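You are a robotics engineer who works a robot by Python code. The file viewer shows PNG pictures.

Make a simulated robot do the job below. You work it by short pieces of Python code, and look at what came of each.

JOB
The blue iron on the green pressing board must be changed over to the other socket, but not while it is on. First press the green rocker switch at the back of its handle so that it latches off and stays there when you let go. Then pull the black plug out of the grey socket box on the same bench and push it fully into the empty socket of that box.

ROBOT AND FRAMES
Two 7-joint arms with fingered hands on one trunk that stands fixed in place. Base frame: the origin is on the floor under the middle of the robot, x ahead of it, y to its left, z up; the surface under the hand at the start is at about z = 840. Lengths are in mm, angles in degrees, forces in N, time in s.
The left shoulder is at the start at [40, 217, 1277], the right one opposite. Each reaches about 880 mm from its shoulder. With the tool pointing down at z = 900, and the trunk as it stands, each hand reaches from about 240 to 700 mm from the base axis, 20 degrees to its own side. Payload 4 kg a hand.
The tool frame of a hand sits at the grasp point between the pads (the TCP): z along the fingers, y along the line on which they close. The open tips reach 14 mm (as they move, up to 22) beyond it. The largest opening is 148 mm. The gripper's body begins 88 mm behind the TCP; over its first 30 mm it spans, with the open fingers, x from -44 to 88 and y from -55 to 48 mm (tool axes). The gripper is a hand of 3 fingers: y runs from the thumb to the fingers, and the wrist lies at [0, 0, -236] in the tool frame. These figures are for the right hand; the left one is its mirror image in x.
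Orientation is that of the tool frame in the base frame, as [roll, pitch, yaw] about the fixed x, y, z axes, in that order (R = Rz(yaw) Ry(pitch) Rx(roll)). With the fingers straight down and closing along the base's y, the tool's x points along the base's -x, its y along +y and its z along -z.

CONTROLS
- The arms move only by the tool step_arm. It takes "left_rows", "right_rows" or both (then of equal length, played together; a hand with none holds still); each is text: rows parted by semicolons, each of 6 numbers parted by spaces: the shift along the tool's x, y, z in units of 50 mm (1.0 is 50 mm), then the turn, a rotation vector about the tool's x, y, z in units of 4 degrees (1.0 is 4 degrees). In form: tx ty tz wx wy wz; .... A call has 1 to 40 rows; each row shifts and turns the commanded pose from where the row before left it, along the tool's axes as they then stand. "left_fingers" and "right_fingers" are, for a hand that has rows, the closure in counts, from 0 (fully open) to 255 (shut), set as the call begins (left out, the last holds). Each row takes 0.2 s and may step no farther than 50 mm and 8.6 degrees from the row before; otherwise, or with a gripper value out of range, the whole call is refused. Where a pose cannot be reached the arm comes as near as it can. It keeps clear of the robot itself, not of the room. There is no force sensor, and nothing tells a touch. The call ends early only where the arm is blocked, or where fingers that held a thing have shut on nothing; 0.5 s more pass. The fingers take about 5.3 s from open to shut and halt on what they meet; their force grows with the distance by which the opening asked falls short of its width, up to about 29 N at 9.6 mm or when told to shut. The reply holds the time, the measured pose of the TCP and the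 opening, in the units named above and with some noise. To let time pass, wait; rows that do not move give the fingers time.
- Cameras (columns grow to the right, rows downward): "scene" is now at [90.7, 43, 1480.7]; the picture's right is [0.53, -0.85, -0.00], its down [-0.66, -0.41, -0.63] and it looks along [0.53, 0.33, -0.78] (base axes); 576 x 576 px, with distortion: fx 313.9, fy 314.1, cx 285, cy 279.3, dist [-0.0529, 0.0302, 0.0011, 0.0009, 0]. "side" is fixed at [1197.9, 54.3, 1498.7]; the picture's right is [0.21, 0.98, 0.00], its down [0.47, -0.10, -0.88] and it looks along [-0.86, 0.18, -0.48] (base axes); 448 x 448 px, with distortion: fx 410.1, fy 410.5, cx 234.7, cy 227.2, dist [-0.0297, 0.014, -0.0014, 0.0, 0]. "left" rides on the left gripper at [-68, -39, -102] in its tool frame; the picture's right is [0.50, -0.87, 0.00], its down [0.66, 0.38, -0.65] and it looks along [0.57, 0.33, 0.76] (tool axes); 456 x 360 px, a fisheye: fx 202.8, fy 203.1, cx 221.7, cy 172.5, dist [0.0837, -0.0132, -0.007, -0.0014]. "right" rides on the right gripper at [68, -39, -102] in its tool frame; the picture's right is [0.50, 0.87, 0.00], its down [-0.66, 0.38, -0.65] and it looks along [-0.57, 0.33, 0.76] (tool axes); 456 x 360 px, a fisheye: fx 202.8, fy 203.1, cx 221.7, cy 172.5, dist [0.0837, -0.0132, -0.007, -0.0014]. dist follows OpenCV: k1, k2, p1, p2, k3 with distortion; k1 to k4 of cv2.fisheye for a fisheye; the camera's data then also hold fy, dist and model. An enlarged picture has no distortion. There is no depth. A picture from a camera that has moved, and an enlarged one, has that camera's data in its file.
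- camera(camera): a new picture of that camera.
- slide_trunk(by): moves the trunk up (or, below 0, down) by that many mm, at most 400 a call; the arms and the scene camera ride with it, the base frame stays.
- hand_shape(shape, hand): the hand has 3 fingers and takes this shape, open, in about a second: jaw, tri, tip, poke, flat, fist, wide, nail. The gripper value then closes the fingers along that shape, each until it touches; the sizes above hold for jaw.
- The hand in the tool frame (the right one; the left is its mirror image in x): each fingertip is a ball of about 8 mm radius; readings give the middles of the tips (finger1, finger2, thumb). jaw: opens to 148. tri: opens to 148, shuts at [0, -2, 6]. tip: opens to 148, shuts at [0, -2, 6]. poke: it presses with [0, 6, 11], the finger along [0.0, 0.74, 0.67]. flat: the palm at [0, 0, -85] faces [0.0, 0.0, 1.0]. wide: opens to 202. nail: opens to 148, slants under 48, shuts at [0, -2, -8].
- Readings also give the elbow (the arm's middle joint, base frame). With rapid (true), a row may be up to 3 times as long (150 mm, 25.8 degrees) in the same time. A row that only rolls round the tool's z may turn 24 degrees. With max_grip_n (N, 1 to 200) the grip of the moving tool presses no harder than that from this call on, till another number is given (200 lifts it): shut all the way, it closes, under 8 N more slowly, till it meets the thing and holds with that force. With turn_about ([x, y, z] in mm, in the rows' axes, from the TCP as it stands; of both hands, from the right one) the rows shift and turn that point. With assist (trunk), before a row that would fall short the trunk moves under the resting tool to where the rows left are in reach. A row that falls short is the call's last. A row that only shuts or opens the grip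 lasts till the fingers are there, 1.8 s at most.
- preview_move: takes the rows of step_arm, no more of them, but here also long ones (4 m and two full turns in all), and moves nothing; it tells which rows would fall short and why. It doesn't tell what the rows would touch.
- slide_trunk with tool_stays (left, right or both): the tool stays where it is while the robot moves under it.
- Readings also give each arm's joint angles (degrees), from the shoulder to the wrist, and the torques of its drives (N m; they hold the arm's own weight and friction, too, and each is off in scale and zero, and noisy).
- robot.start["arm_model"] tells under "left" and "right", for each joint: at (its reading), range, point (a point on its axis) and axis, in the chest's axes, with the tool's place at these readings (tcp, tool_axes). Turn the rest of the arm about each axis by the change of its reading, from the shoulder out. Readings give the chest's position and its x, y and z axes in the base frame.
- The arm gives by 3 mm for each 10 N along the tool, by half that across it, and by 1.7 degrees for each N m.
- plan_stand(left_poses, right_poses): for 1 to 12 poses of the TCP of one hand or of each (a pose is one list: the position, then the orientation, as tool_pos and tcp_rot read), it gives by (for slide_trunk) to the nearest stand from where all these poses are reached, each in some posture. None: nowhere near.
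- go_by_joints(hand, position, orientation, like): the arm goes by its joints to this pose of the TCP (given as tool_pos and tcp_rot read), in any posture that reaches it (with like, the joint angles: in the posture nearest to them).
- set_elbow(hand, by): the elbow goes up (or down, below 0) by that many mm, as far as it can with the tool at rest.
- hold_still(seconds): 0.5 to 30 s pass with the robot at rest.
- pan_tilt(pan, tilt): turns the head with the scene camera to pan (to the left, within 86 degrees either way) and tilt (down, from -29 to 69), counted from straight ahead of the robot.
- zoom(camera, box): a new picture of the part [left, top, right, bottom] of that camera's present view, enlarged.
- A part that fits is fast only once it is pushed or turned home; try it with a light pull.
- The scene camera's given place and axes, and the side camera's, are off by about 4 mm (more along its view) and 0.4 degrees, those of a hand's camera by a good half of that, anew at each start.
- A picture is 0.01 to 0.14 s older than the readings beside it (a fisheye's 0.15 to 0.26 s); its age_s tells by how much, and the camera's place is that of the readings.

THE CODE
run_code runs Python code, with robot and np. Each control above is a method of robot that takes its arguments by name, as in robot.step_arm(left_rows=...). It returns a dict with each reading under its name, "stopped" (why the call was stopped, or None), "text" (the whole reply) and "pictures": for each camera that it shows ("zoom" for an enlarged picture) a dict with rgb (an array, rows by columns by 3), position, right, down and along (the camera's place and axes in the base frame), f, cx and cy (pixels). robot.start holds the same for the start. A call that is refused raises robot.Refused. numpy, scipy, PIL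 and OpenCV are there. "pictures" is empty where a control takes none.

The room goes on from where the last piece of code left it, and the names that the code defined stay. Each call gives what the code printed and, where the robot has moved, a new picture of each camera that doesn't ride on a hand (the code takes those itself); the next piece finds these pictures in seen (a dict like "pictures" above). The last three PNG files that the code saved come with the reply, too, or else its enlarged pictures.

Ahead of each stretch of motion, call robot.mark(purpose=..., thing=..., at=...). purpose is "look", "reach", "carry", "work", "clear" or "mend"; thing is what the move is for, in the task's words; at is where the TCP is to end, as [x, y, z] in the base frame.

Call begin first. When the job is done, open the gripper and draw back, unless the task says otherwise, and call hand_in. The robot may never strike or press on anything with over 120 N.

Request:
begin()

```text
The code runs in /workdir/runs/start0.
t: 0.0
left_tool_pos: [131.7, 488.3, 1336.5]
left_tcp_rot: [-179.9, -0.1, 180.0]
left_opening: 148.0
left_shape: jaw
left_fingertips: [[-70.6, 40.7, 6.0], [71.2, 40.5, 6.8], [0.0, -81.9, 7.0]]
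left_joint angles: [127.7, 7.7, 52.4, 113.2, 1.2, 122.0, 90.5]
left_joint torques: [10.09, -4.25, -3.92, -4.29, -0.11, -0.01, 0.02]
left_elbow: [313.4, 287.3, 1511.7]
right_tool_pos: [378.2, 63.5, 1339.8]
right_tcp_rot: [179.9, -0.1, -180.0]
right_opening: 147.7
right_shape: jaw
right_fingertips: [[70.7, 40.2, 6.2], [-70.9, 41.4, 5.9], [0.1, -82.0, 5.8]]
right_joint angles: [129.6, 2.9, -86.1, 81.9, -94.5, 124.2, 130.6]
right_joint torques: [12.73, 4.12, 5.0, -5.66, 0.26, 0.12, -0.07]
right_elbow: [320.7, -204.0, 1512.6]
trunk travel left (down, up): [-447.0, 59.0]
chest position: [4.6, 1.3, 1277.0]
chest axes: [[1.0, 0.0, -0.0036], [0.0, 1.0, -0.0015], [0.0036, 0.0015, 1.0]]
head pan, tilt: [32.0, 50.8]
at 0 s; pictures: scene, side
```

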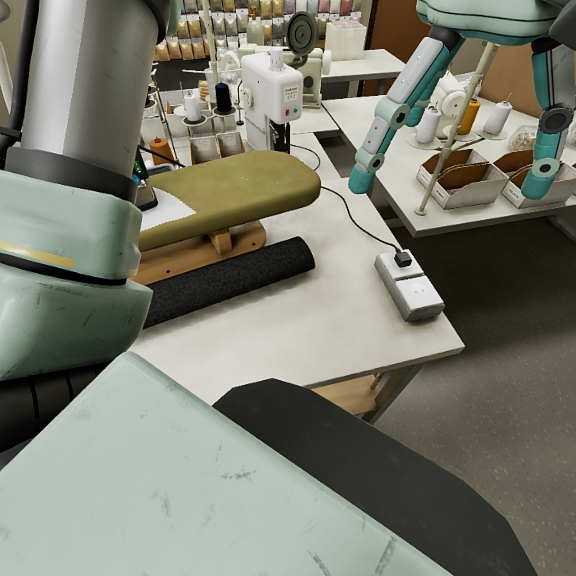

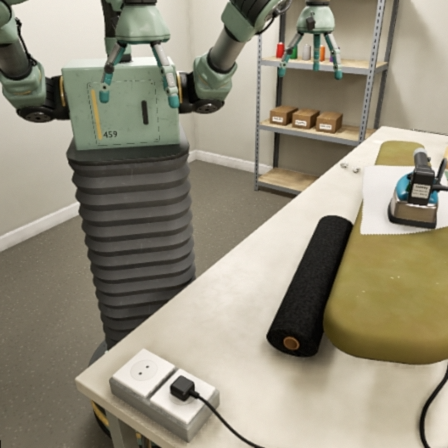

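```python
from PIL import Image
import json
print({k:v for k,v in robot.start.items() if k not in('pictures','text')})
def save(p,n,s=1):
    im=Image.fromarray(np.asarray(p['rgb']).astype(np.uint8))
    if s!=1: im=im.resize((int(im.width*s),int(im.height*s)),Image.LANCZOS)
    im.save(n)
z1=robot.zoom(camera='side',box=[348,130,448,250])['pictures']['zoom'];save(z1,'a.png')
z2=robot.zoom(camera='side',box=[100,328,230,448])['pictures']['zoom'];save(z2,'b.png')
z3=robot.zoom(camera='scene',box=[355,230,455,330])['pictures']['zoom'];save(z3,'c.png')
for z in (z1,z2,z3): print({k:v for k,v in z.items() if k!='rgb'}, z['rgb'].shape)
```

```text
{'stopped': None, 't': 0.0, 'left_tool_pos': [131.7, 488.3, 1336.5], 'left_tcp_rot': [-179.9, -0.1, 180.0], 'left_opening': 148.0, 'left_shape': 'jaw', 'left_fingertips': [[-70.6, 40.7, 6.0], [71.2, 40.5, 6.8], [0.0, -81.9, 7.0]], 'left_joint angles': [127.7, 7.7, 52.4, 113.2, 1.2, 122.0, 90.5], 'left_joint torques': [10.09, -4.25, -3.92, -4.29, -0.11, -0.01, 0.02], 'left_elbow': [313.4, 287.3, 1511.7], 'right_tool_pos': [378.2, 63.5, 1339.8], 'right_tcp_rot': [179.9, -0.1, -180.0], 'right_opening': 147.7, 'right_shape': 'jaw', 'right_fingertips': [[70.7, 40.2, 6.2], [-70.9, 41.4, 5.9], [0.1, -82.0, 5.8]], 'right_joint angles': [129.6, 2.9, -86.1, 81.9, -94.5, 124.2, 130.6], 'right_joint torques': [12.73, 4.12, 5.0, -5.66, 0.26, 0.12, -0.07], 'right_elbow': [320.7, -204.0, 1512.6], 'trunk travel left (down, up)': [-447.0, 59.0], 'chest position': [4.6, 1.3, 1277.0], 'chest axes': [[1.0, 0.0, -0.0036], [0.0, 1.0, -0.0015], [0.0036, 0.0015, 1.0]], 'head pan, tilt': [32.0, 50.8], 'arm_model': {'left': {'at': [127.71, 7.67, 52.38, 113.25, 1.22, 121.97, 90.49], 'range': [[-66.0, 170.0], [-23.0, 147.0], [-147.0, 147.0], [2.0, 144.0], [-164.0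, 164.0], [-164.0, 164.0], [-172.0, 172.0]], 'point': [[35.4, 144.5, 1.2], [35.4, 214.7, 1.3], [121.0, 229.2, 68.0], [307.1, 286.6, 236.3], [258.4, 359.0, 270.9], [120.5, 485.3, 298.0], [120.9, 485.4, 243.0]], 'axis': [[0.0, -1.0, -0.0015], [-0.6145, -0.0012, 0.7889], [-0.7819, -0.1325, -0.6092], [-0.4224, -0.606, 0.674], [0.7299, -0.6684, -0.1435], [-0.0105, -0.8669, 0.4984], [-0.0063, -0.0019, 1.0]], 'slides': [False, False, False, False, False, False, False], 'tcp': [122.0, 485.7, 62.3], 'tool_axes': [[-1.0, -0.0001, -0.0063], [-0.0001, 1.0, 0.0019], [0.0063, 0.0019, -1.0]]}, 'right': {'at': [129.6, 2.9, -86.13, 81.92, -94.53, 124.16, 130.6], 'range': [[-66.0, 170.0], [-23.0, 147.0], [-147.0, 147.0], [2.0, 144.0], [-164.0, 164.0], [-164.0, 164.0], [-172.0, 172.0]], 'point': [[35.4, -148.3, 0.7], [35.4, -218.5, 0.6], [119.4, -224.1, 70.7], [315.4, -207.3, 236.7], [347.5, -126.0, 270.9], [367.0, 58.9, 303.9], [367.3, 59.1, 248.9]], 'axis': [[0.0, -1.0, -0.0015], [0.6403, 0.0011, -0.7682], [0.7672, -0.0515, 0.6394], [-0.6414, -0.0685, 0.7641], [0.1034, 0.9792, 0.1746], [-0.5606, 0.6593, -0.501], [0.0052, 0.0032, -1.0]], 'slides': [False, False, False, False, False, False, False], 'tcp': [368.2, 59.7, 68.2], 'tool_axes': [[-1.0, 0.0004, -0.0052], [0.0004, 1.0, 0.0032], [0.0052, 0.0032, -1.0]]}}}
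{'position': array([1197.9,   54.3, 1498.7]), 'right': array([0.2089, 0.9779, 0.    ]), 'down': array([ 0.4704, -0.1005, -0.8767]), 'along': array([-0.8574,  0.1831, -0.481 ]), 'f': 1521.3, 'cx': -385.3, 'cy': 362.1, 'age_s': 0.05} (448, 448, 3)
{'position': array([1197.9,   54.3, 1498.7]), 'right': array([0.2089, 0.9779, 0.    ]), 'down': array([ 0.4704, -0.1005, -0.8767]), 'along': array([-0.8574,  0.1831, -0.481 ]), 'f': 1396.4, 'cx': 463.8, 'cy': -328.2, 'age_s': 0.05} (448, 448, 3)
{'position': array([  90.7,   43. , 1480.7]), 'right': array([ 5.30e-01, -8.48e-01, -7.00e-04]), 'down': array([-0.6598, -0.4119, -0.6285]), 'along': array([ 0.5327,  0.3336, -0.7778]), 'f': 1771.0, 'cx': -396.0, 'cy': 284.5, 'age_s': 0.036} (576, 576, 3)
at 0 s; pictures: a.png, b.png, c.png
```

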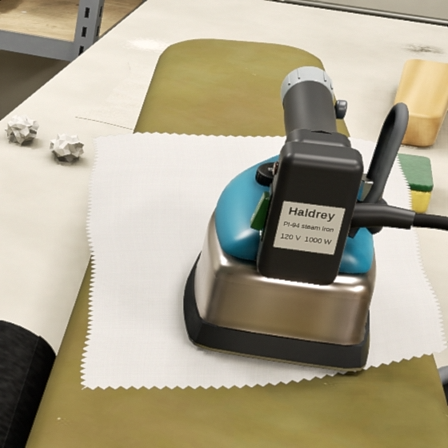

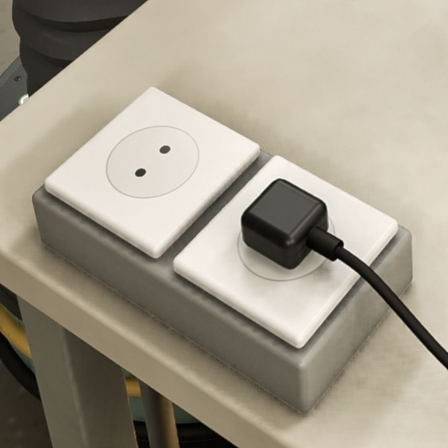

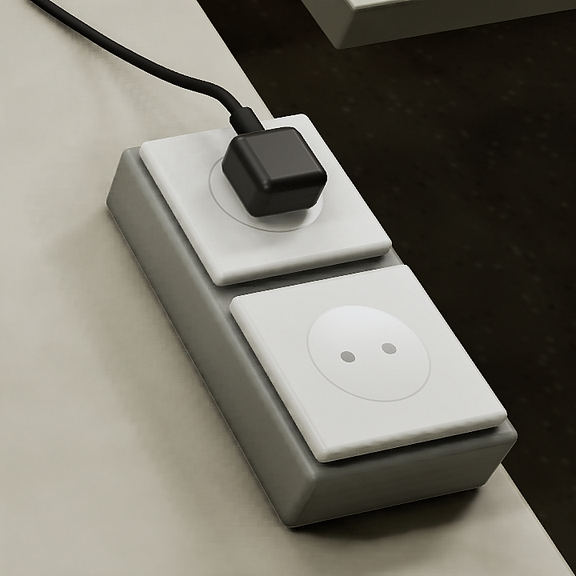

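```python
z4=robot.zoom(camera='side',box=[395,165,435,205])['pictures']['zoom'];save(z4,'a.png',2)
z5=robot.zoom(camera='scene',box=[110,140,200,230])['pictures']['zoom'];save(z5,'b.png',1.5)
L0=robot.camera(camera='left')['pictures']['left']
R0=robot.camera(camera='right')['pictures']['right']
Image.fromarray(np.vstack([L0['rgb'],R0['rgb']])).resize((912,1440),Image.LANCZOS).save('c.png')
for z in (z4,z5,L0,R0): print({k:v for k,v in z.items() if k!='rgb'}, z['rgb'].shape)
```

```text
{'position': array([1197.9,   54.3, 1498.7]), 'right': array([0.2089, 0.9779, 0.    ]), 'down': array([ 0.4704, -0.1005, -0.8767]), 'along': array([-0.8574,  0.1831, -0.481 ]), 'f': 4528.7, 'cx': -1778.0, 'cy': 691.2, 'age_s': 0.05} (448, 448, 3)
{'position': array([  90.7,   43. , 1480.7]), 'right': array([ 5.30e-01, -8.48e-01, -7.00e-04]), 'down': array([-0.6598, -0.4119, -0.6285]), 'along': array([ 0.5327,  0.3336, -0.7778]), 'f': 1932.1, 'cx': 1102.1, 'cy': 879.2, 'age_s': 0.036} (576, 576, 3)
{'position': array([ 200.1,  449.7, 1435.6]), 'right': array([-0.5   , -0.866 ,  0.0013]), 'down': array([-0.6543,  0.3787,  0.6546]), 'along': array([-0.5673,  0.3265, -0.756 ]), 'f': 202.8, 'cx': 221.7, 'cy': 172.5, 'fy': 203.1, 'dist': array([ 0.0837, -0.0132, -0.007 , -0.0014]), 'model': 'fisheye', 'age_s': 0.17} (360, 456, 3)
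{'position': array([ 310. ,   25.3, 1444. ]), 'right': array([-4.999e-01,  8.661e-01, -6.000e-04]), 'down': array([0.6562, 0.3792, 0.6524]), 'along': array([ 0.5653,  0.3258, -0.7579]), 'f': 202.8, 'cx': 221.7, 'cy': 172.5, 'fy': 203.1, 'dist': array([ 0.0837, -0.0132, -0.007 , -0.0014]), 'model': 'fisheye', 'age_s': 0.236} (360, 456, 3)
at 0 s; pictures: a.png, b.png, c.png
```

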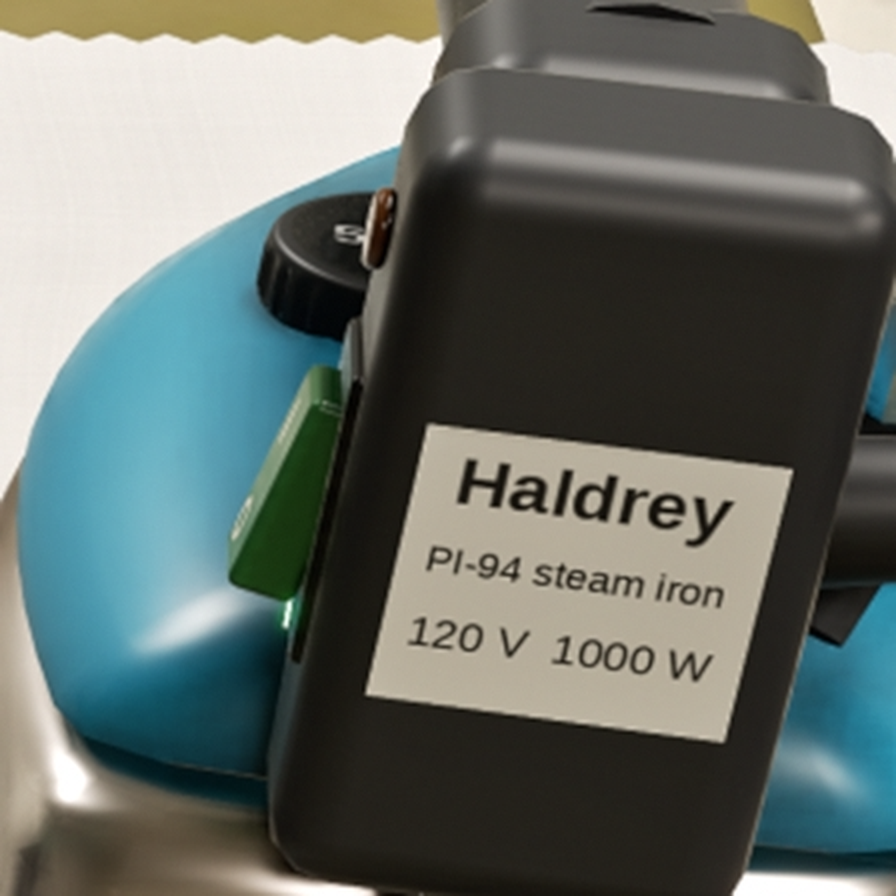

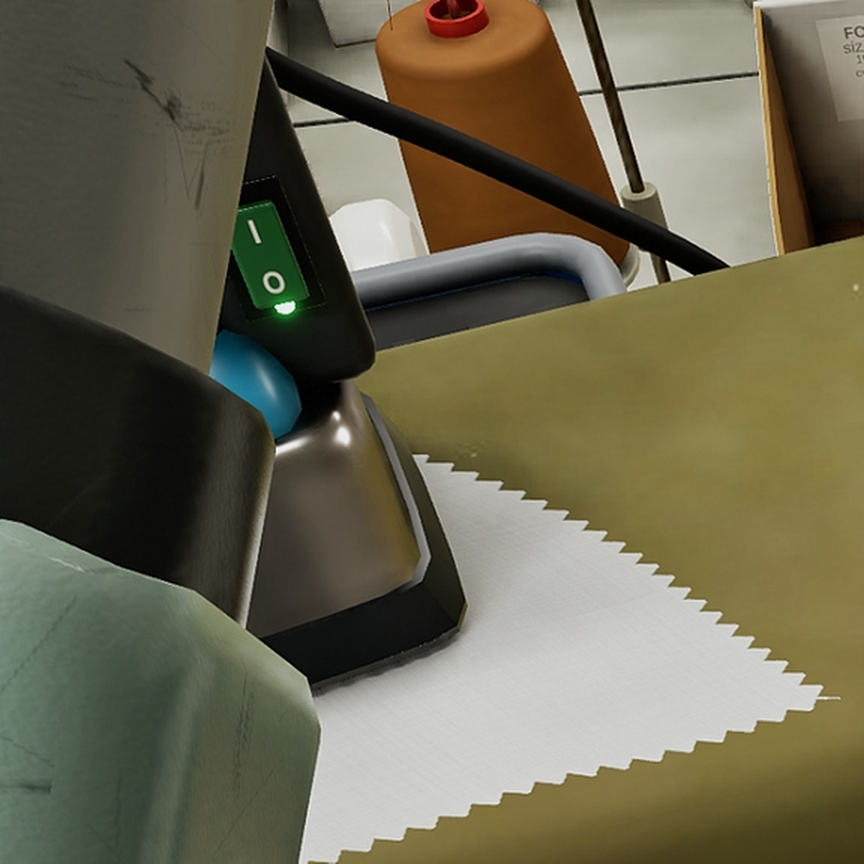

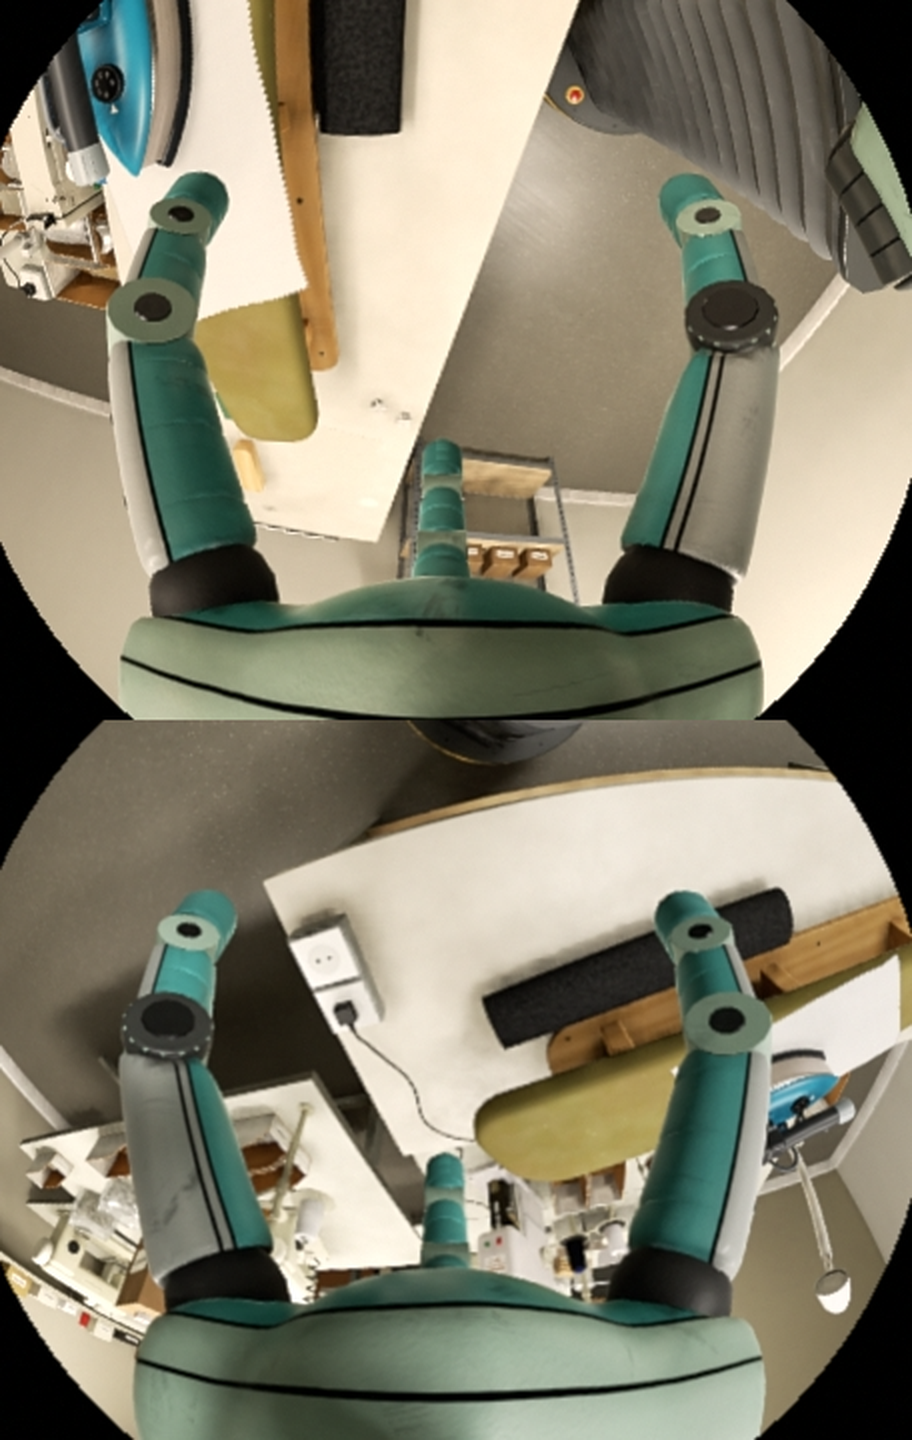

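```python
import cv2
from scipy.spatial.transform import Rotation as Rot, Slerp
np.set_printoptions(precision=2,suppress=True,linewidth=160)
def camR(p): return np.array([p['right'],p['down'],p['along']],float).T
def Kd(p):
    K=np.array([[p['f'],0,p['cx']],[0,p.get('fy',p['f']),p['cy']],[0,0,1.]])
    return K,p.get('dist'),p.get('model')
def ray(p,u,v):
    K,d,m=Kd(p)
    pt=np.array([[[u,v]]],float)
    if d is None: x,y=(u-K[0,2])/K[0,0],(v-K[1,2])/K[1,1]
    elif m=='fisheye': x,y=cv2.fisheye.undistortPoints(pt,K,np.array(d,float))[0,0]
    else: x,y=cv2.undistortPoints(pt,K,np.array(d,float))[0,0]
    r=camR(p)@np.array([x,y,1.]); return np.array(p['position'],float),r/np.linalg.norm(r)
def proj(p,X):
    K,d,m=Kd(p); X=np.atleast_2d(np.array(X,float))
    c=(X-np.array(p['position']))@camR(p)
    if d is None: return (c[:,:2]/c[:,2:])*[K[0,0],K[1,1]]+K[:2,2]
    if m=='fisheye': return cv2.fisheye.projectPoints(c[:,None],np.zeros(3),np.zeros(3),K,np.array(d,float))[0][:,0]
    return cv2.projectPoints(c,np.zeros(3),np.zeros(3),K,np.array(d,float))[0][:,0]
def tri(*obs):
    A=np.zeros((3,3));b=np.zeros(3);rs=[]
    for p,u,v in obs:
        o,r=ray(p,u,v);M=np.eye(3)-np.outer(r,r);A+=M;b+=M@o;rs.append((o,M))
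    X=np.linalg.solve(A,b)
    return X,[round(float(np.linalg.norm(M@(X-o))),1) for o,M in rs]
def onz(p,u,v,z):
    o,r=ray(p,u,v);return o+r*(z-o[2])/r[2]
print('O',tri((z4,242/2,518/2),(z5,274/1.5,282/1.5)))
print('I',tri((z4,288/2,424/2),(z5,254/1.5,232/1.5)))
print('lamp',tri((z4,287/2,614/2),(z5,285/1.5,308/1.5)))
print('rocker bottom rear',tri((z4,232/2,582/2),(z5,305/1.5,296/1.5)))
print('cloth corner',tri((z1,81,388),(z5,822/1.5,700/1.5)))
print('hole a',tri((z2,165,149.5),(z3,348,357)))
print('hole b',tri((z2,140.5,172.5),(z3,389,348.5)))
print('plate1 c',tri((z2,153,87),(z3,324,452)), tri((z2,45,183),(z3,507,415)), tri((z2,260,146),(z3,233,298)), tri((z2,157,252),(z3,406,265)))
print('plate2 c',tri((z2,277,155),(z3,220,276)), tri((z2,174,260),(z3,391,244)), tri((z2,398,221),(z3,142,142)), tri((z2,300,340),(z3,303,114)))
print('plug top',tri((z2,285,205),(z3,279,152)))
print(seen.keys() if 'seen' in globals() else None)
print({k:v for k,v in robot.start['pictures']['scene'].items() if k!='rgb'})
save(robot.start['pictures']['scene'],'a.png',2);save(robot.start['pictures']['side'],'b.png',2.5)
```

```text
O (array([ 428.33,  622.45, 1121.4 ]), [2.3, 2.3])
I (array([ 429.65,  624.5 , 1132.34]), [2.3, 2.3])
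lamp (array([ 431.56,  627.86, 1111.4 ]), [2.3, 2.3])
rocker bottom rear (array([ 432.68,  619.75, 1116.38]), [2.2, 2.2])
cloth corner (array([ 456.03,  508.7 , 1030.14]), [0.1, 0.1])
hole a (array([623.32,  10.75, 893.16]), [3.4, 3.4])
hole b (array([636.83,  -2.53, 893.04]), [3.6, 3.6])
plate1 c (array([573.02,   4.68, 891.92]), [3.1, 3.1]) (array([631.3 , -53.29, 890.53]), [3.8, 3.8]) (array([629.76,  62.11, 891.22]), [2.9, 2.9]) (array([688.36,   4.62, 890.06]), [3.2, 3.2])
plate2 c (array([638.28,  70.87, 891.39]), [3.0, 3.0]) (array([695.83,  13.38, 890.96]), [3.5, 3.5]) (array([695.63, 128.73, 891.14]), [2.7, 2.7]) (array([753.73,  71.38, 889.92]), [3.4, 3.4])
plug top (array([695.29,  71.5 , 916.93]), [3.3, 3.3])
dict_keys(['scene', 'side'])
{'position': array([  90.7,   43. , 1480.7]), 'right': array([ 0.53, -0.85, -0.  ]), 'down': array([-0.66, -0.41, -0.63]), 'along': array([ 0.53,  0.33, -0.78]), 'f': 313.9, 'cx': 285.0, 'cy': 279.3, 'fy': 314.1, 'dist': array([-0.05,  0.03,  0.  ,  0.  ,  0.  ]), 'model': 'radial', 'age_s': 0.036}
at 0 s; pictures: a.png, b.png
```

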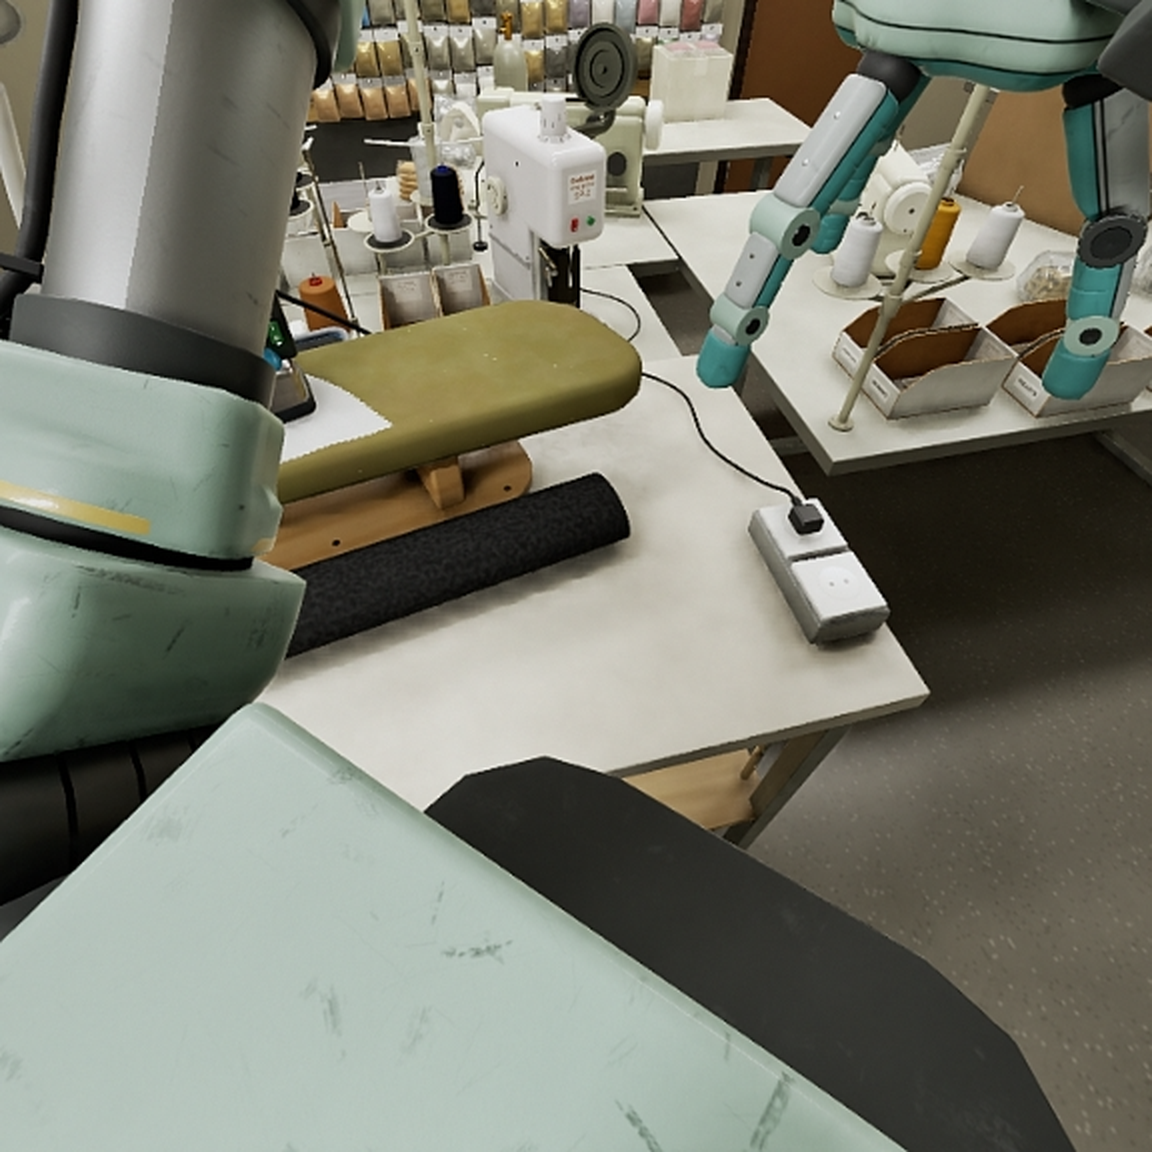

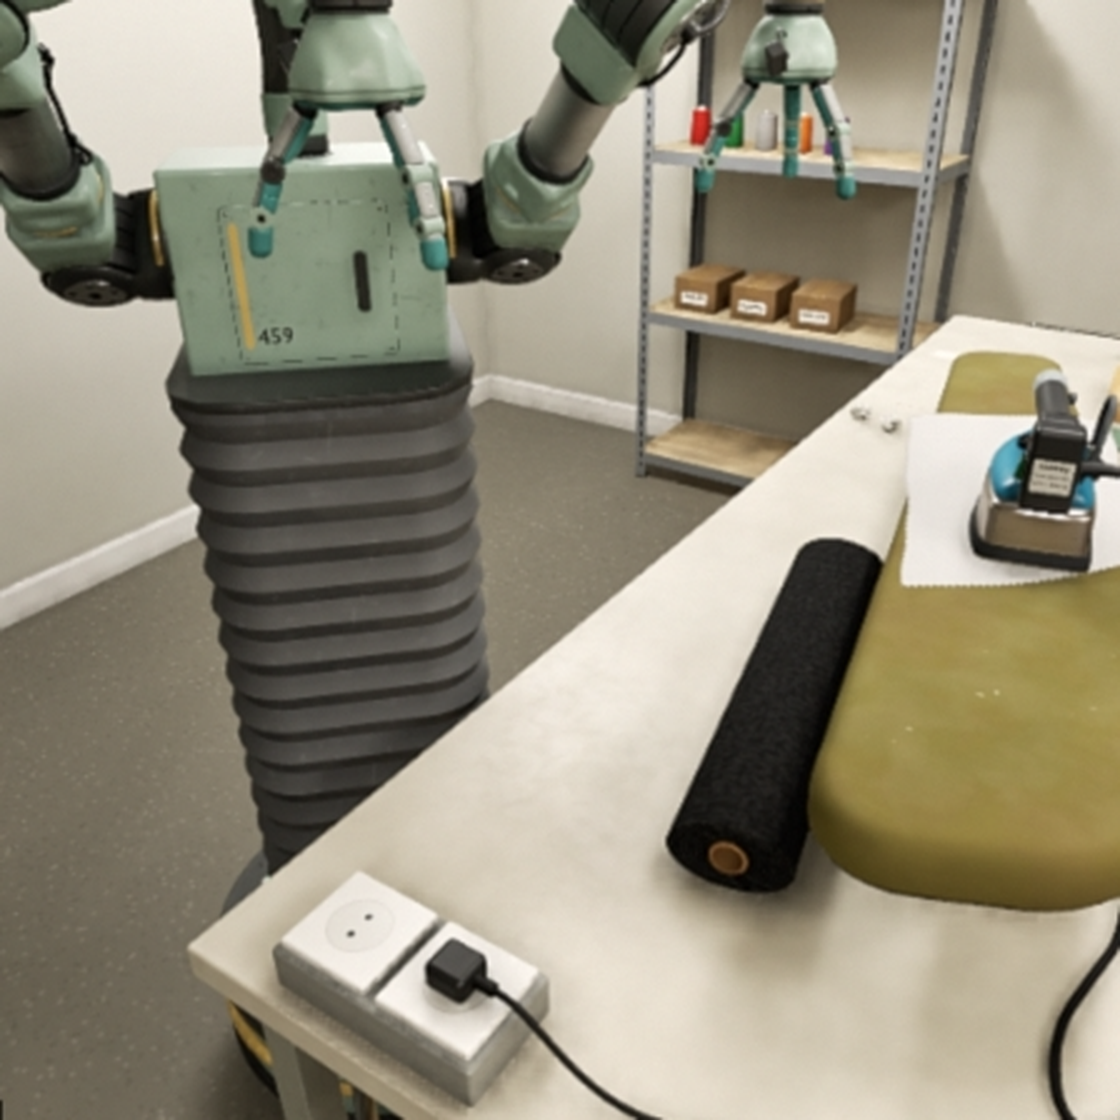

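```python
def ang(a,b): d=b-a; return round(float(np.degrees(np.arctan2(d[1],d[0]))),1), round(float(np.linalg.norm(d)),1)
print('label top',ang(onz(z4,428/2,424/2,1140),onz(z4,792/2,468/2,1140)))
print('label bot',ang(onz(z4,366/2,694/2,1115),onz(z4,724/2,742/2,1115)))
print('sole rear',ang(onz(z1,196,343,1032),onz(z1,366,368,1032)),onz(z1,196,343,1032),onz(z1,366,368,1032))
print('rocker bottom edge',ang(onz(z5,258/1.5,309/1.5,1116),onz(z5,305/1.5,297/1.5,1116)))
def frame(z,y):
    z=np.array(z,float);z/=np.linalg.norm(z);y=np.array(y,float);y-=z*(y@z);y/=np.linalg.norm(y)
    return np.array([np.cross(y,z),y,z]).T
def rpy(R): return Rot.from_matrix(R).as_euler('xyz',degrees=True)
def Rm(e): return Rot.from_euler('xyz',e,degrees=True).as_matrix()
def hd(a): a=np.radians(a);return np.array([np.cos(a),np.sin(a),0])
UP=np.array([0,0,1.])
def tilted(yawy,tilt,tdir):
    R0_=frame(-UP,hd(yawy)); ax=np.cross(-UP,hd(tdir))
    return Rot.from_rotvec(ax*np.radians(tilt)).as_matrix()@R0_
for t in (0,6,9,12,15,20):
    R=tilted(45,t,-12)
    ps=[[695,71,909]+list(rpy(R)),[695,71,945]+list(rpy(R)),[630,4,909]+list(rpy(R))]
    print('L',t,robot.plan_stand(left_poses=ps)['text'])
for t in (15,20,25):
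    R=tilted(45,t,24)
    ps=[[695,71,909]+list(rpy(R)),[695,71,945]+list(rpy(R)),[630,4,909]+list(rpy(R))]
    print('R',t,robot.plan_stand(right_poses=ps)['text'])
z6=robot.zoom(camera='side',box=[160,365,210,415])['pictures']['zoom'];save(z6,'a.png',2)
z7=robot.zoom(camera='scene',box=[380,238,424,282])['pictures']['zoom'];save(z7,'b.png',1.5)
```

```text
label top (58.5, 34.3)
label bot (57.7, 33.8)
sole rear (58.7, 102.1) [ 419.91  608.41 1032.  ] [ 472.98  695.63 1032.  ]
rocker bottom edge (-30.1, 10.4)
L 0 by: None
L 6 by: None
L 9 by: None
L 12 by: None
L 15 by: -100.0
L 20 by: -100.0
R 15 by: None
R 20 by: None
R 25 by: None
at 0 s; pictures: scene, side, a.png, b.png
```

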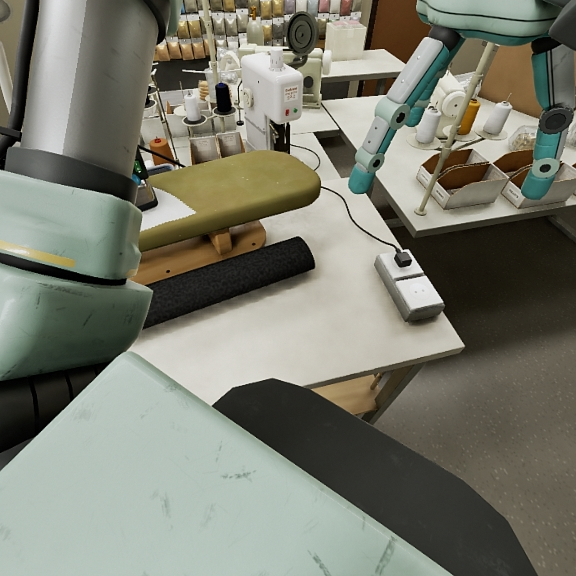

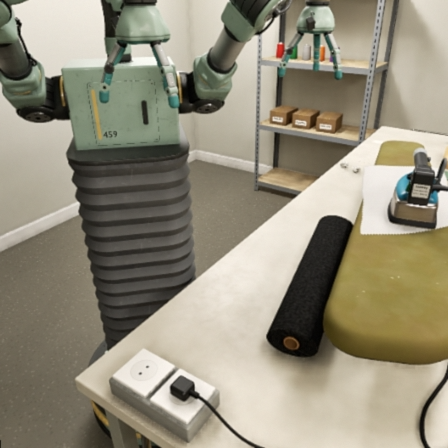

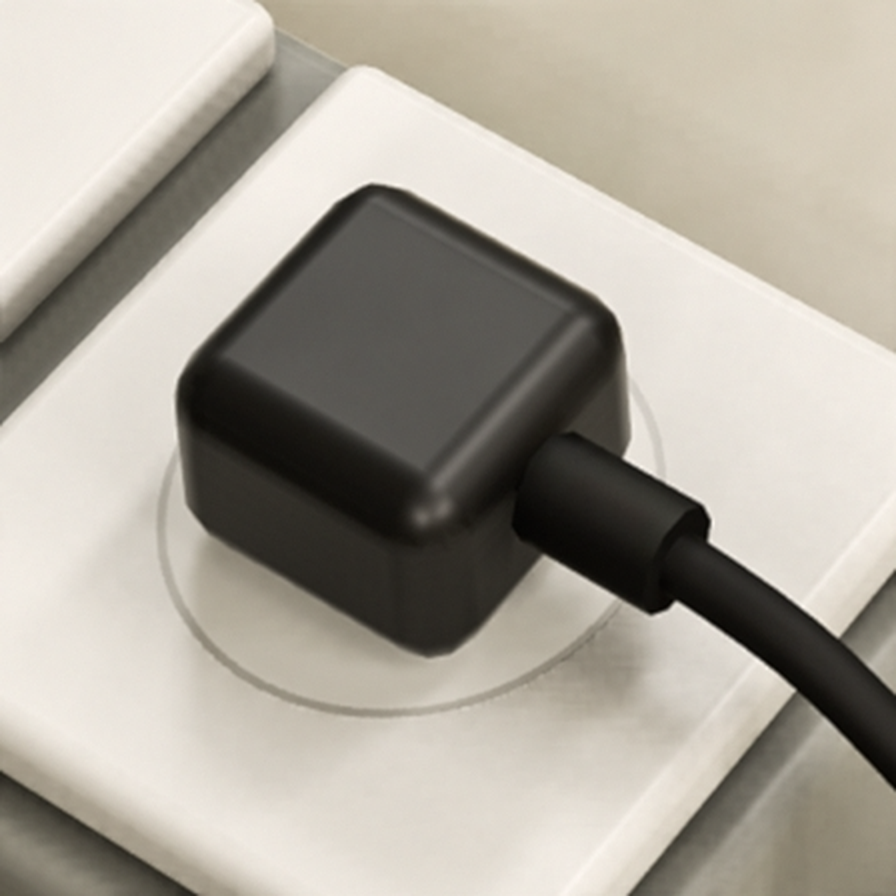

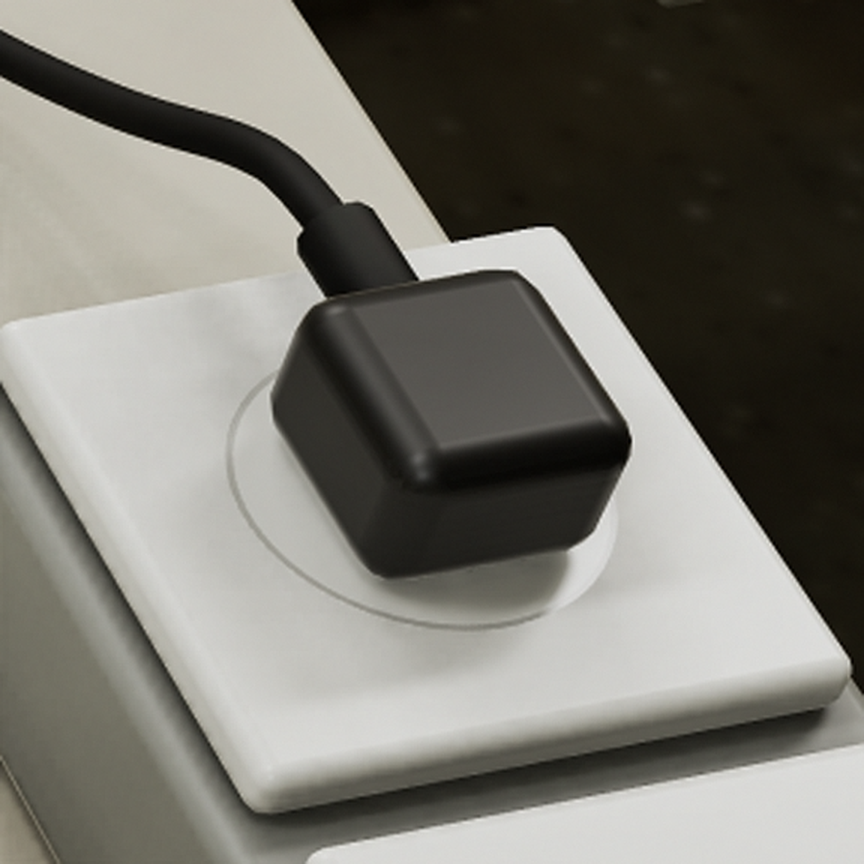

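```python
AM=robot.start['arm_model']
def fk(hand,q,chest,cax):
    m=AM[hand];R=np.eye(3);t=np.zeros(3);pts=[]
    for i in range(7):
        a=np.array(m['axis'][i],float);a/=np.linalg.norm(a);p=np.array(m['point'][i])
        pts.append(R@p+t)
        Ri=Rot.from_rotvec(a*np.radians(q[i]-m['at'][i])).as_matrix()
        t=t+R@(p-Ri@p);R=R@Ri
    C=np.array(cax).T
    return C@(R@np.array(m['tcp'])+t)+chest, C@R@np.array(m['tool_axes']).T,[C@p+chest for p in pts]
def rows_from(poses):
    out=[]
    for (p0,R0_),(p1,R1) in zip(poses[:-1],poses[1:]):
        d=R0_.T@(p1-p0)/50; w=Rot.from_matrix(R0_.T@R1).as_rotvec(degrees=True)/4
        out.append(' '.join('%.5f'%v for v in list(d)+list(w)))
    return '; '.join(out)
def bez(ctrl,s):
    c=[np.array(x,float) for x in ctrl]
    while len(c)>1: c=[(1-s)*a+s*b for a,b in zip(c[:-1],c[1:])]
    return c[0]
def path(ctrl,Ra,Rb,n,ease=True,r0=0,r1=1):
    sl=Slerp([0,1],Rot.from_matrix([Ra,Rb]));out=[]
    for i in range(n+1):
        s=i/n
        if ease: s=0.35*s+0.65*(3*s*s-2*s**3)
        out.append((bez(ctrl,s),sl(np.clip((s-r0)/(r1-r0),0,1)).as_matrix()))
    return out
def st(r,h='left'):
    print('t',r.get('t'),'stopped',r['stopped'])
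    for k in ('tool_pos','tcp_rot','opening','fingertips','joint angles','joint torques','elbow'): print(' ',k,r.get(h+'_'+k))
    print('  chest',r.get('chest position'))
def pose(r,h='left'): return np.array(r[h+'_tool_pos'],float),Rm(r[h+'_tcp_rot'])
O=np.array([428.3,622.4,1120.5]);D=hd(58.5)
pit=np.radians(32)
Rp=frame(D*np.cos(pit)-UP*np.sin(pit),UP)
pre=O-D*(8+55)+UP*12-Rp@np.array([0,0,5.6])
robot.mark(purpose='reach',thing='green rocker switch',at=[float(v) for v in pre])
r=robot.hand_shape(shape='poke',hand='left');st(r)
p0,Ra=pose(r)
P=path([p0,p0+[110,10,-90],pre-D*70+UP*40,pre],Ra,Rp,13)
print(robot.preview_move(left_rows=rows_from(P))['text'])
z8=robot.zoom(camera='side',box=[270,0,360,90])['pictures']['zoom'];save(z8,'a.png',2)
L1=robot.camera(camera='left')['pictures']['left'];save(L1,'b.png',2)
```

```text
t 1.6 stopped None
  tool_pos [131.7, 488.0, 1336.7]
  tcp_rot [-179.9, -0.1, 180.0]
  opening 0.2
  fingertips [[-14.6, 9.1, -30.5], [15.4, 9.0, -30.4], [-0.5, 5.4, 3.9]]
  joint angles [127.7, 7.6, 52.4, 113.2, 1.1, 122.0, 90.5]
  joint torques [9.96, -4.39, -4.15, -4.19, -0.12, -0.04, -0.01]
  elbow [313.4, 287.3, 1511.7]
  chest [4.6, 1.3, 1277.0]
every row is in reach
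left fingertips at the last pose, as now bent (base frame): [[393.0, 539.0, 1160.0], [368.0, 556.0, 1160.0], [395.0, 570.0, 1138.0]]
at 2 s; pictures: scene, side, a.png, b.png
```

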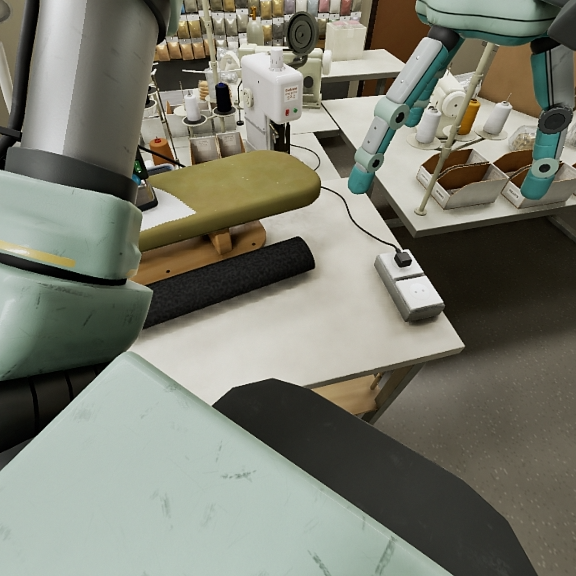

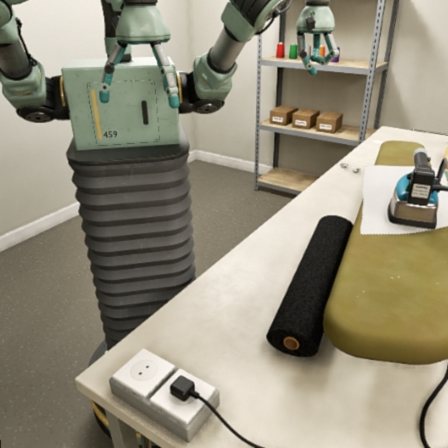

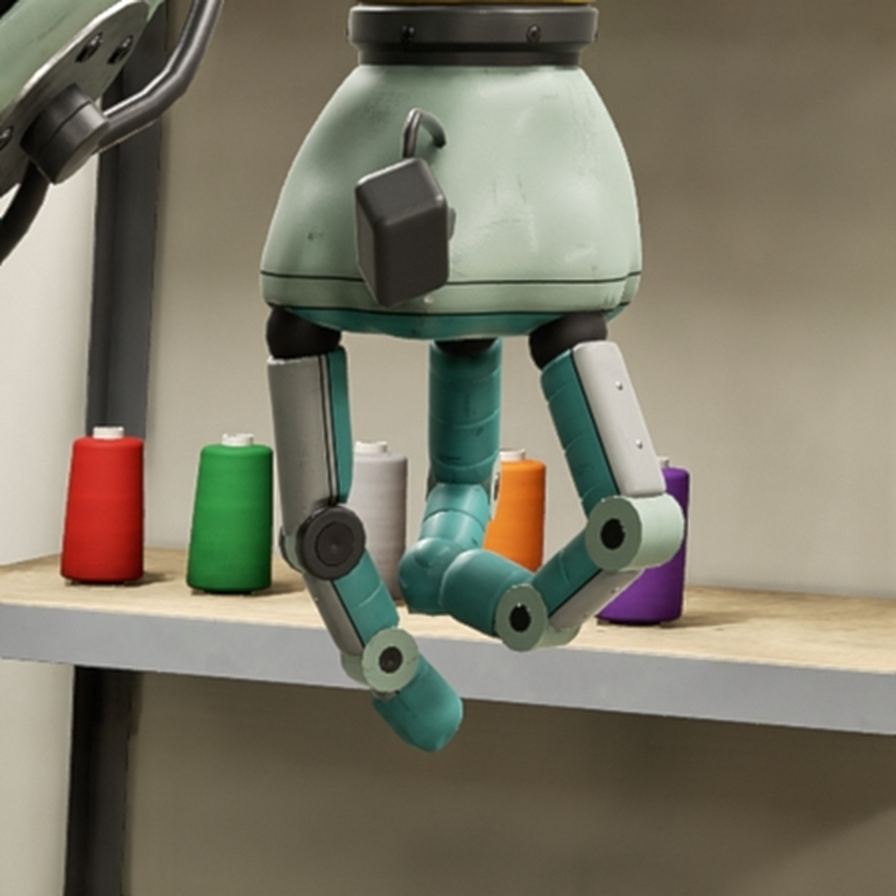

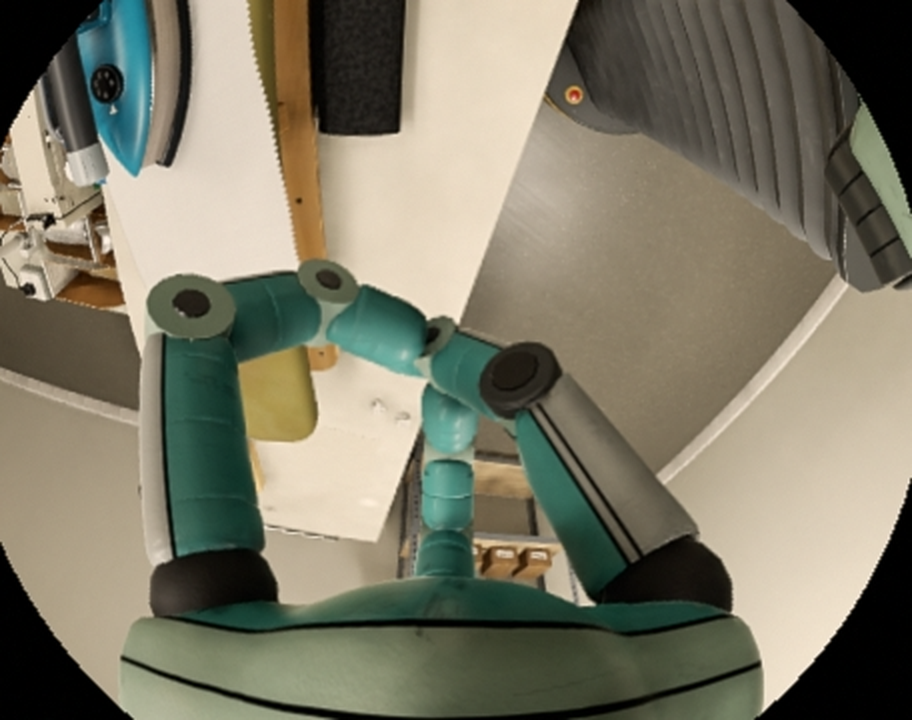

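```python
pit=np.radians(38)
Rp=frame(D*np.cos(pit)-UP*np.sin(pit),UP)
TIP=np.array([0,5.5,3.7])
pre=O-D*(8+48)+UP*10-Rp@TIP
P=path([p0,p0+[110,10,-90],pre-D*70+UP*30,pre],Ra,Rp,13)
pv=robot.preview_move(left_rows=rows_from(P))['text'];print(pv)
assert 'every row is in reach' in pv
robot.mark(purpose='reach',thing='green rocker switch',at=[float(v) for v in pre])
r=robot.step_arm(left_rows=rows_from(P));st(r);print(pre,rpy(Rp),r['pictures'].keys())
cmd=P[-1]
L2=robot.camera(camera='left')['pictures']['left'];save(L2,'b.png',2)
z9=robot.zoom(camera='side',box=[350,140,440,230])['pictures']['zoom'];save(z9,'a.png',2)
print(proj(L2,O)*2)
```

```text
every row is in reach
left fingertips at the last pose, as now bent (base frame): [[397.0, 546.0, 1155.0], [372.0, 562.0, 1155.0], [398.0, 575.0, 1131.0]]
t 5.6 stopped None
  tool_pos [393.7, 569.7, 1129.0]
  tcp_rot [127.9, 0.1, 148.6]
  opening 0.2
  fingertips [[-16.1, 10.5, -31.3], [16.1, 9.7, -32.3], [0.1, -0.1, 5.8]]
  joint angles [50.5, -0.3, 50.6, 133.9, 97.4, 127.5, 104.2]
  joint torques [14.72, 3.06, -3.58, 1.3, 0.16, -0.09, -0.01]
  elbow [333.5, 237.8, 1062.5]
  chest [5.1, 0.9, 1277.5]
[ 395.75  569.28 1128.44] [128.    0.  148.5] dict_keys([])
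[[381.4  275.82]]
at 6 s; pictures: scene, side, b.png, a.png
```

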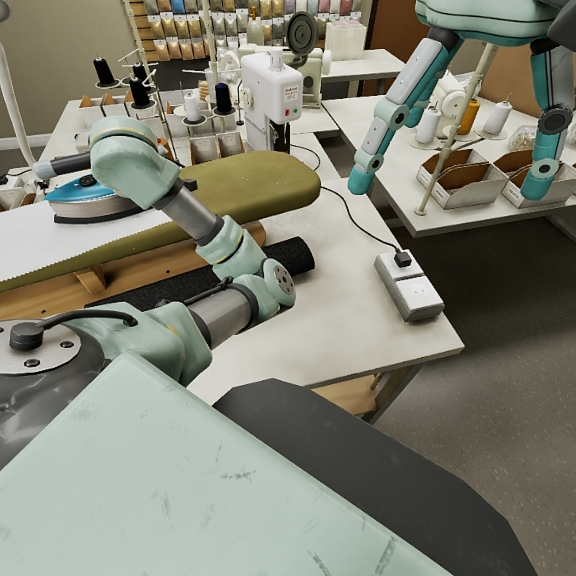

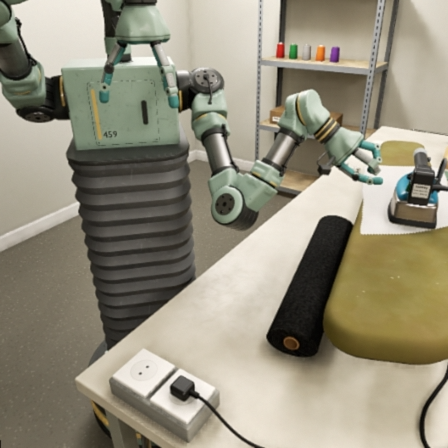

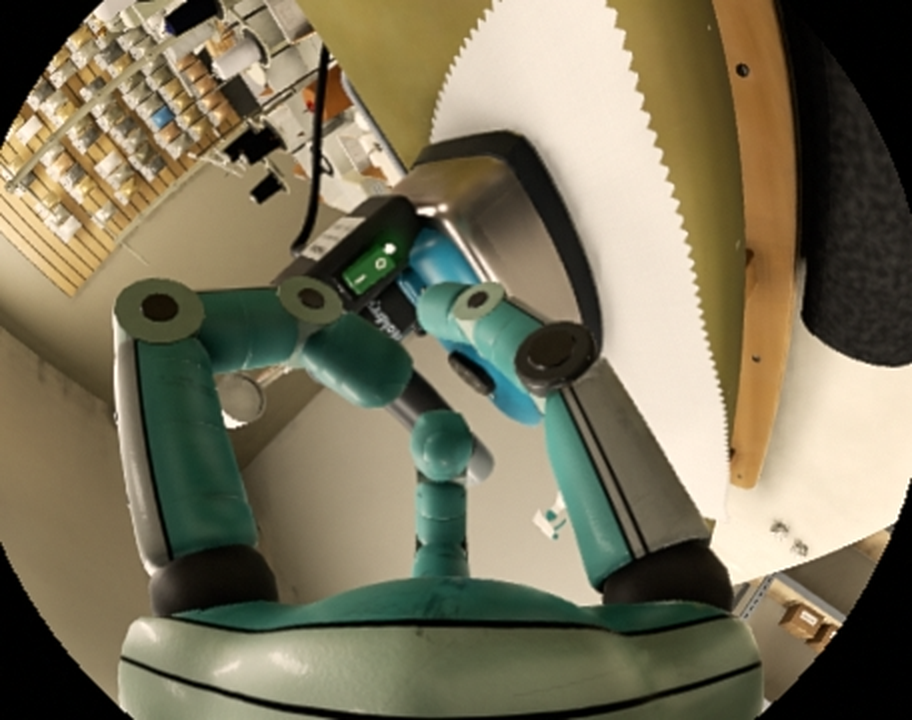

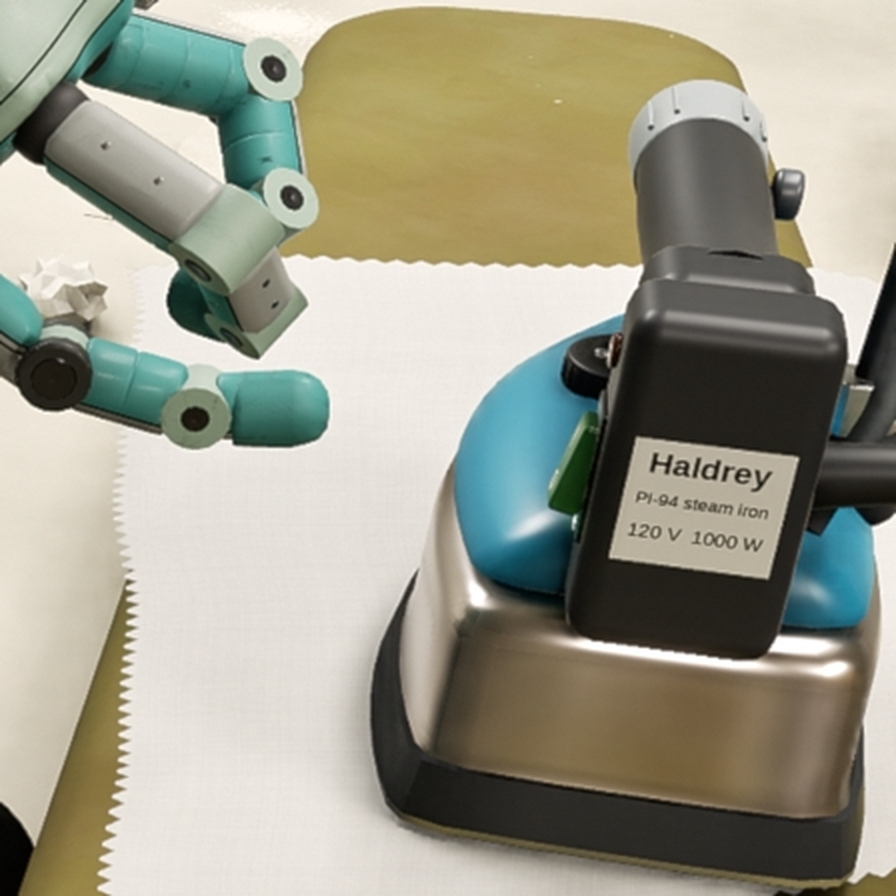

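```python
z10=robot.zoom(camera='left',box=[160,95,250,185])['pictures']['zoom'];save(z10,'a.png',2)
print(z10['rgb'].shape)
pm,Rm_=pose(r);TIP=np.array([0,0,5.8]);tip=pm+Rm_@TIP
print('tip',tip,'side',proj(z9,tip)*2,'hand',proj(z10,tip)*2,'O side',proj(z9,O)*2,'O hand',proj(z10,O)*2)
```

```text
(456, 456, 3)
tip [ 396.09  573.6  1125.44] side [[289.63 435.81]] hand [[640.85 647.31]] O side [[546.22 490.55]] O hand [[327.95 453.21]]
at 6 s; pictures: a.png
```

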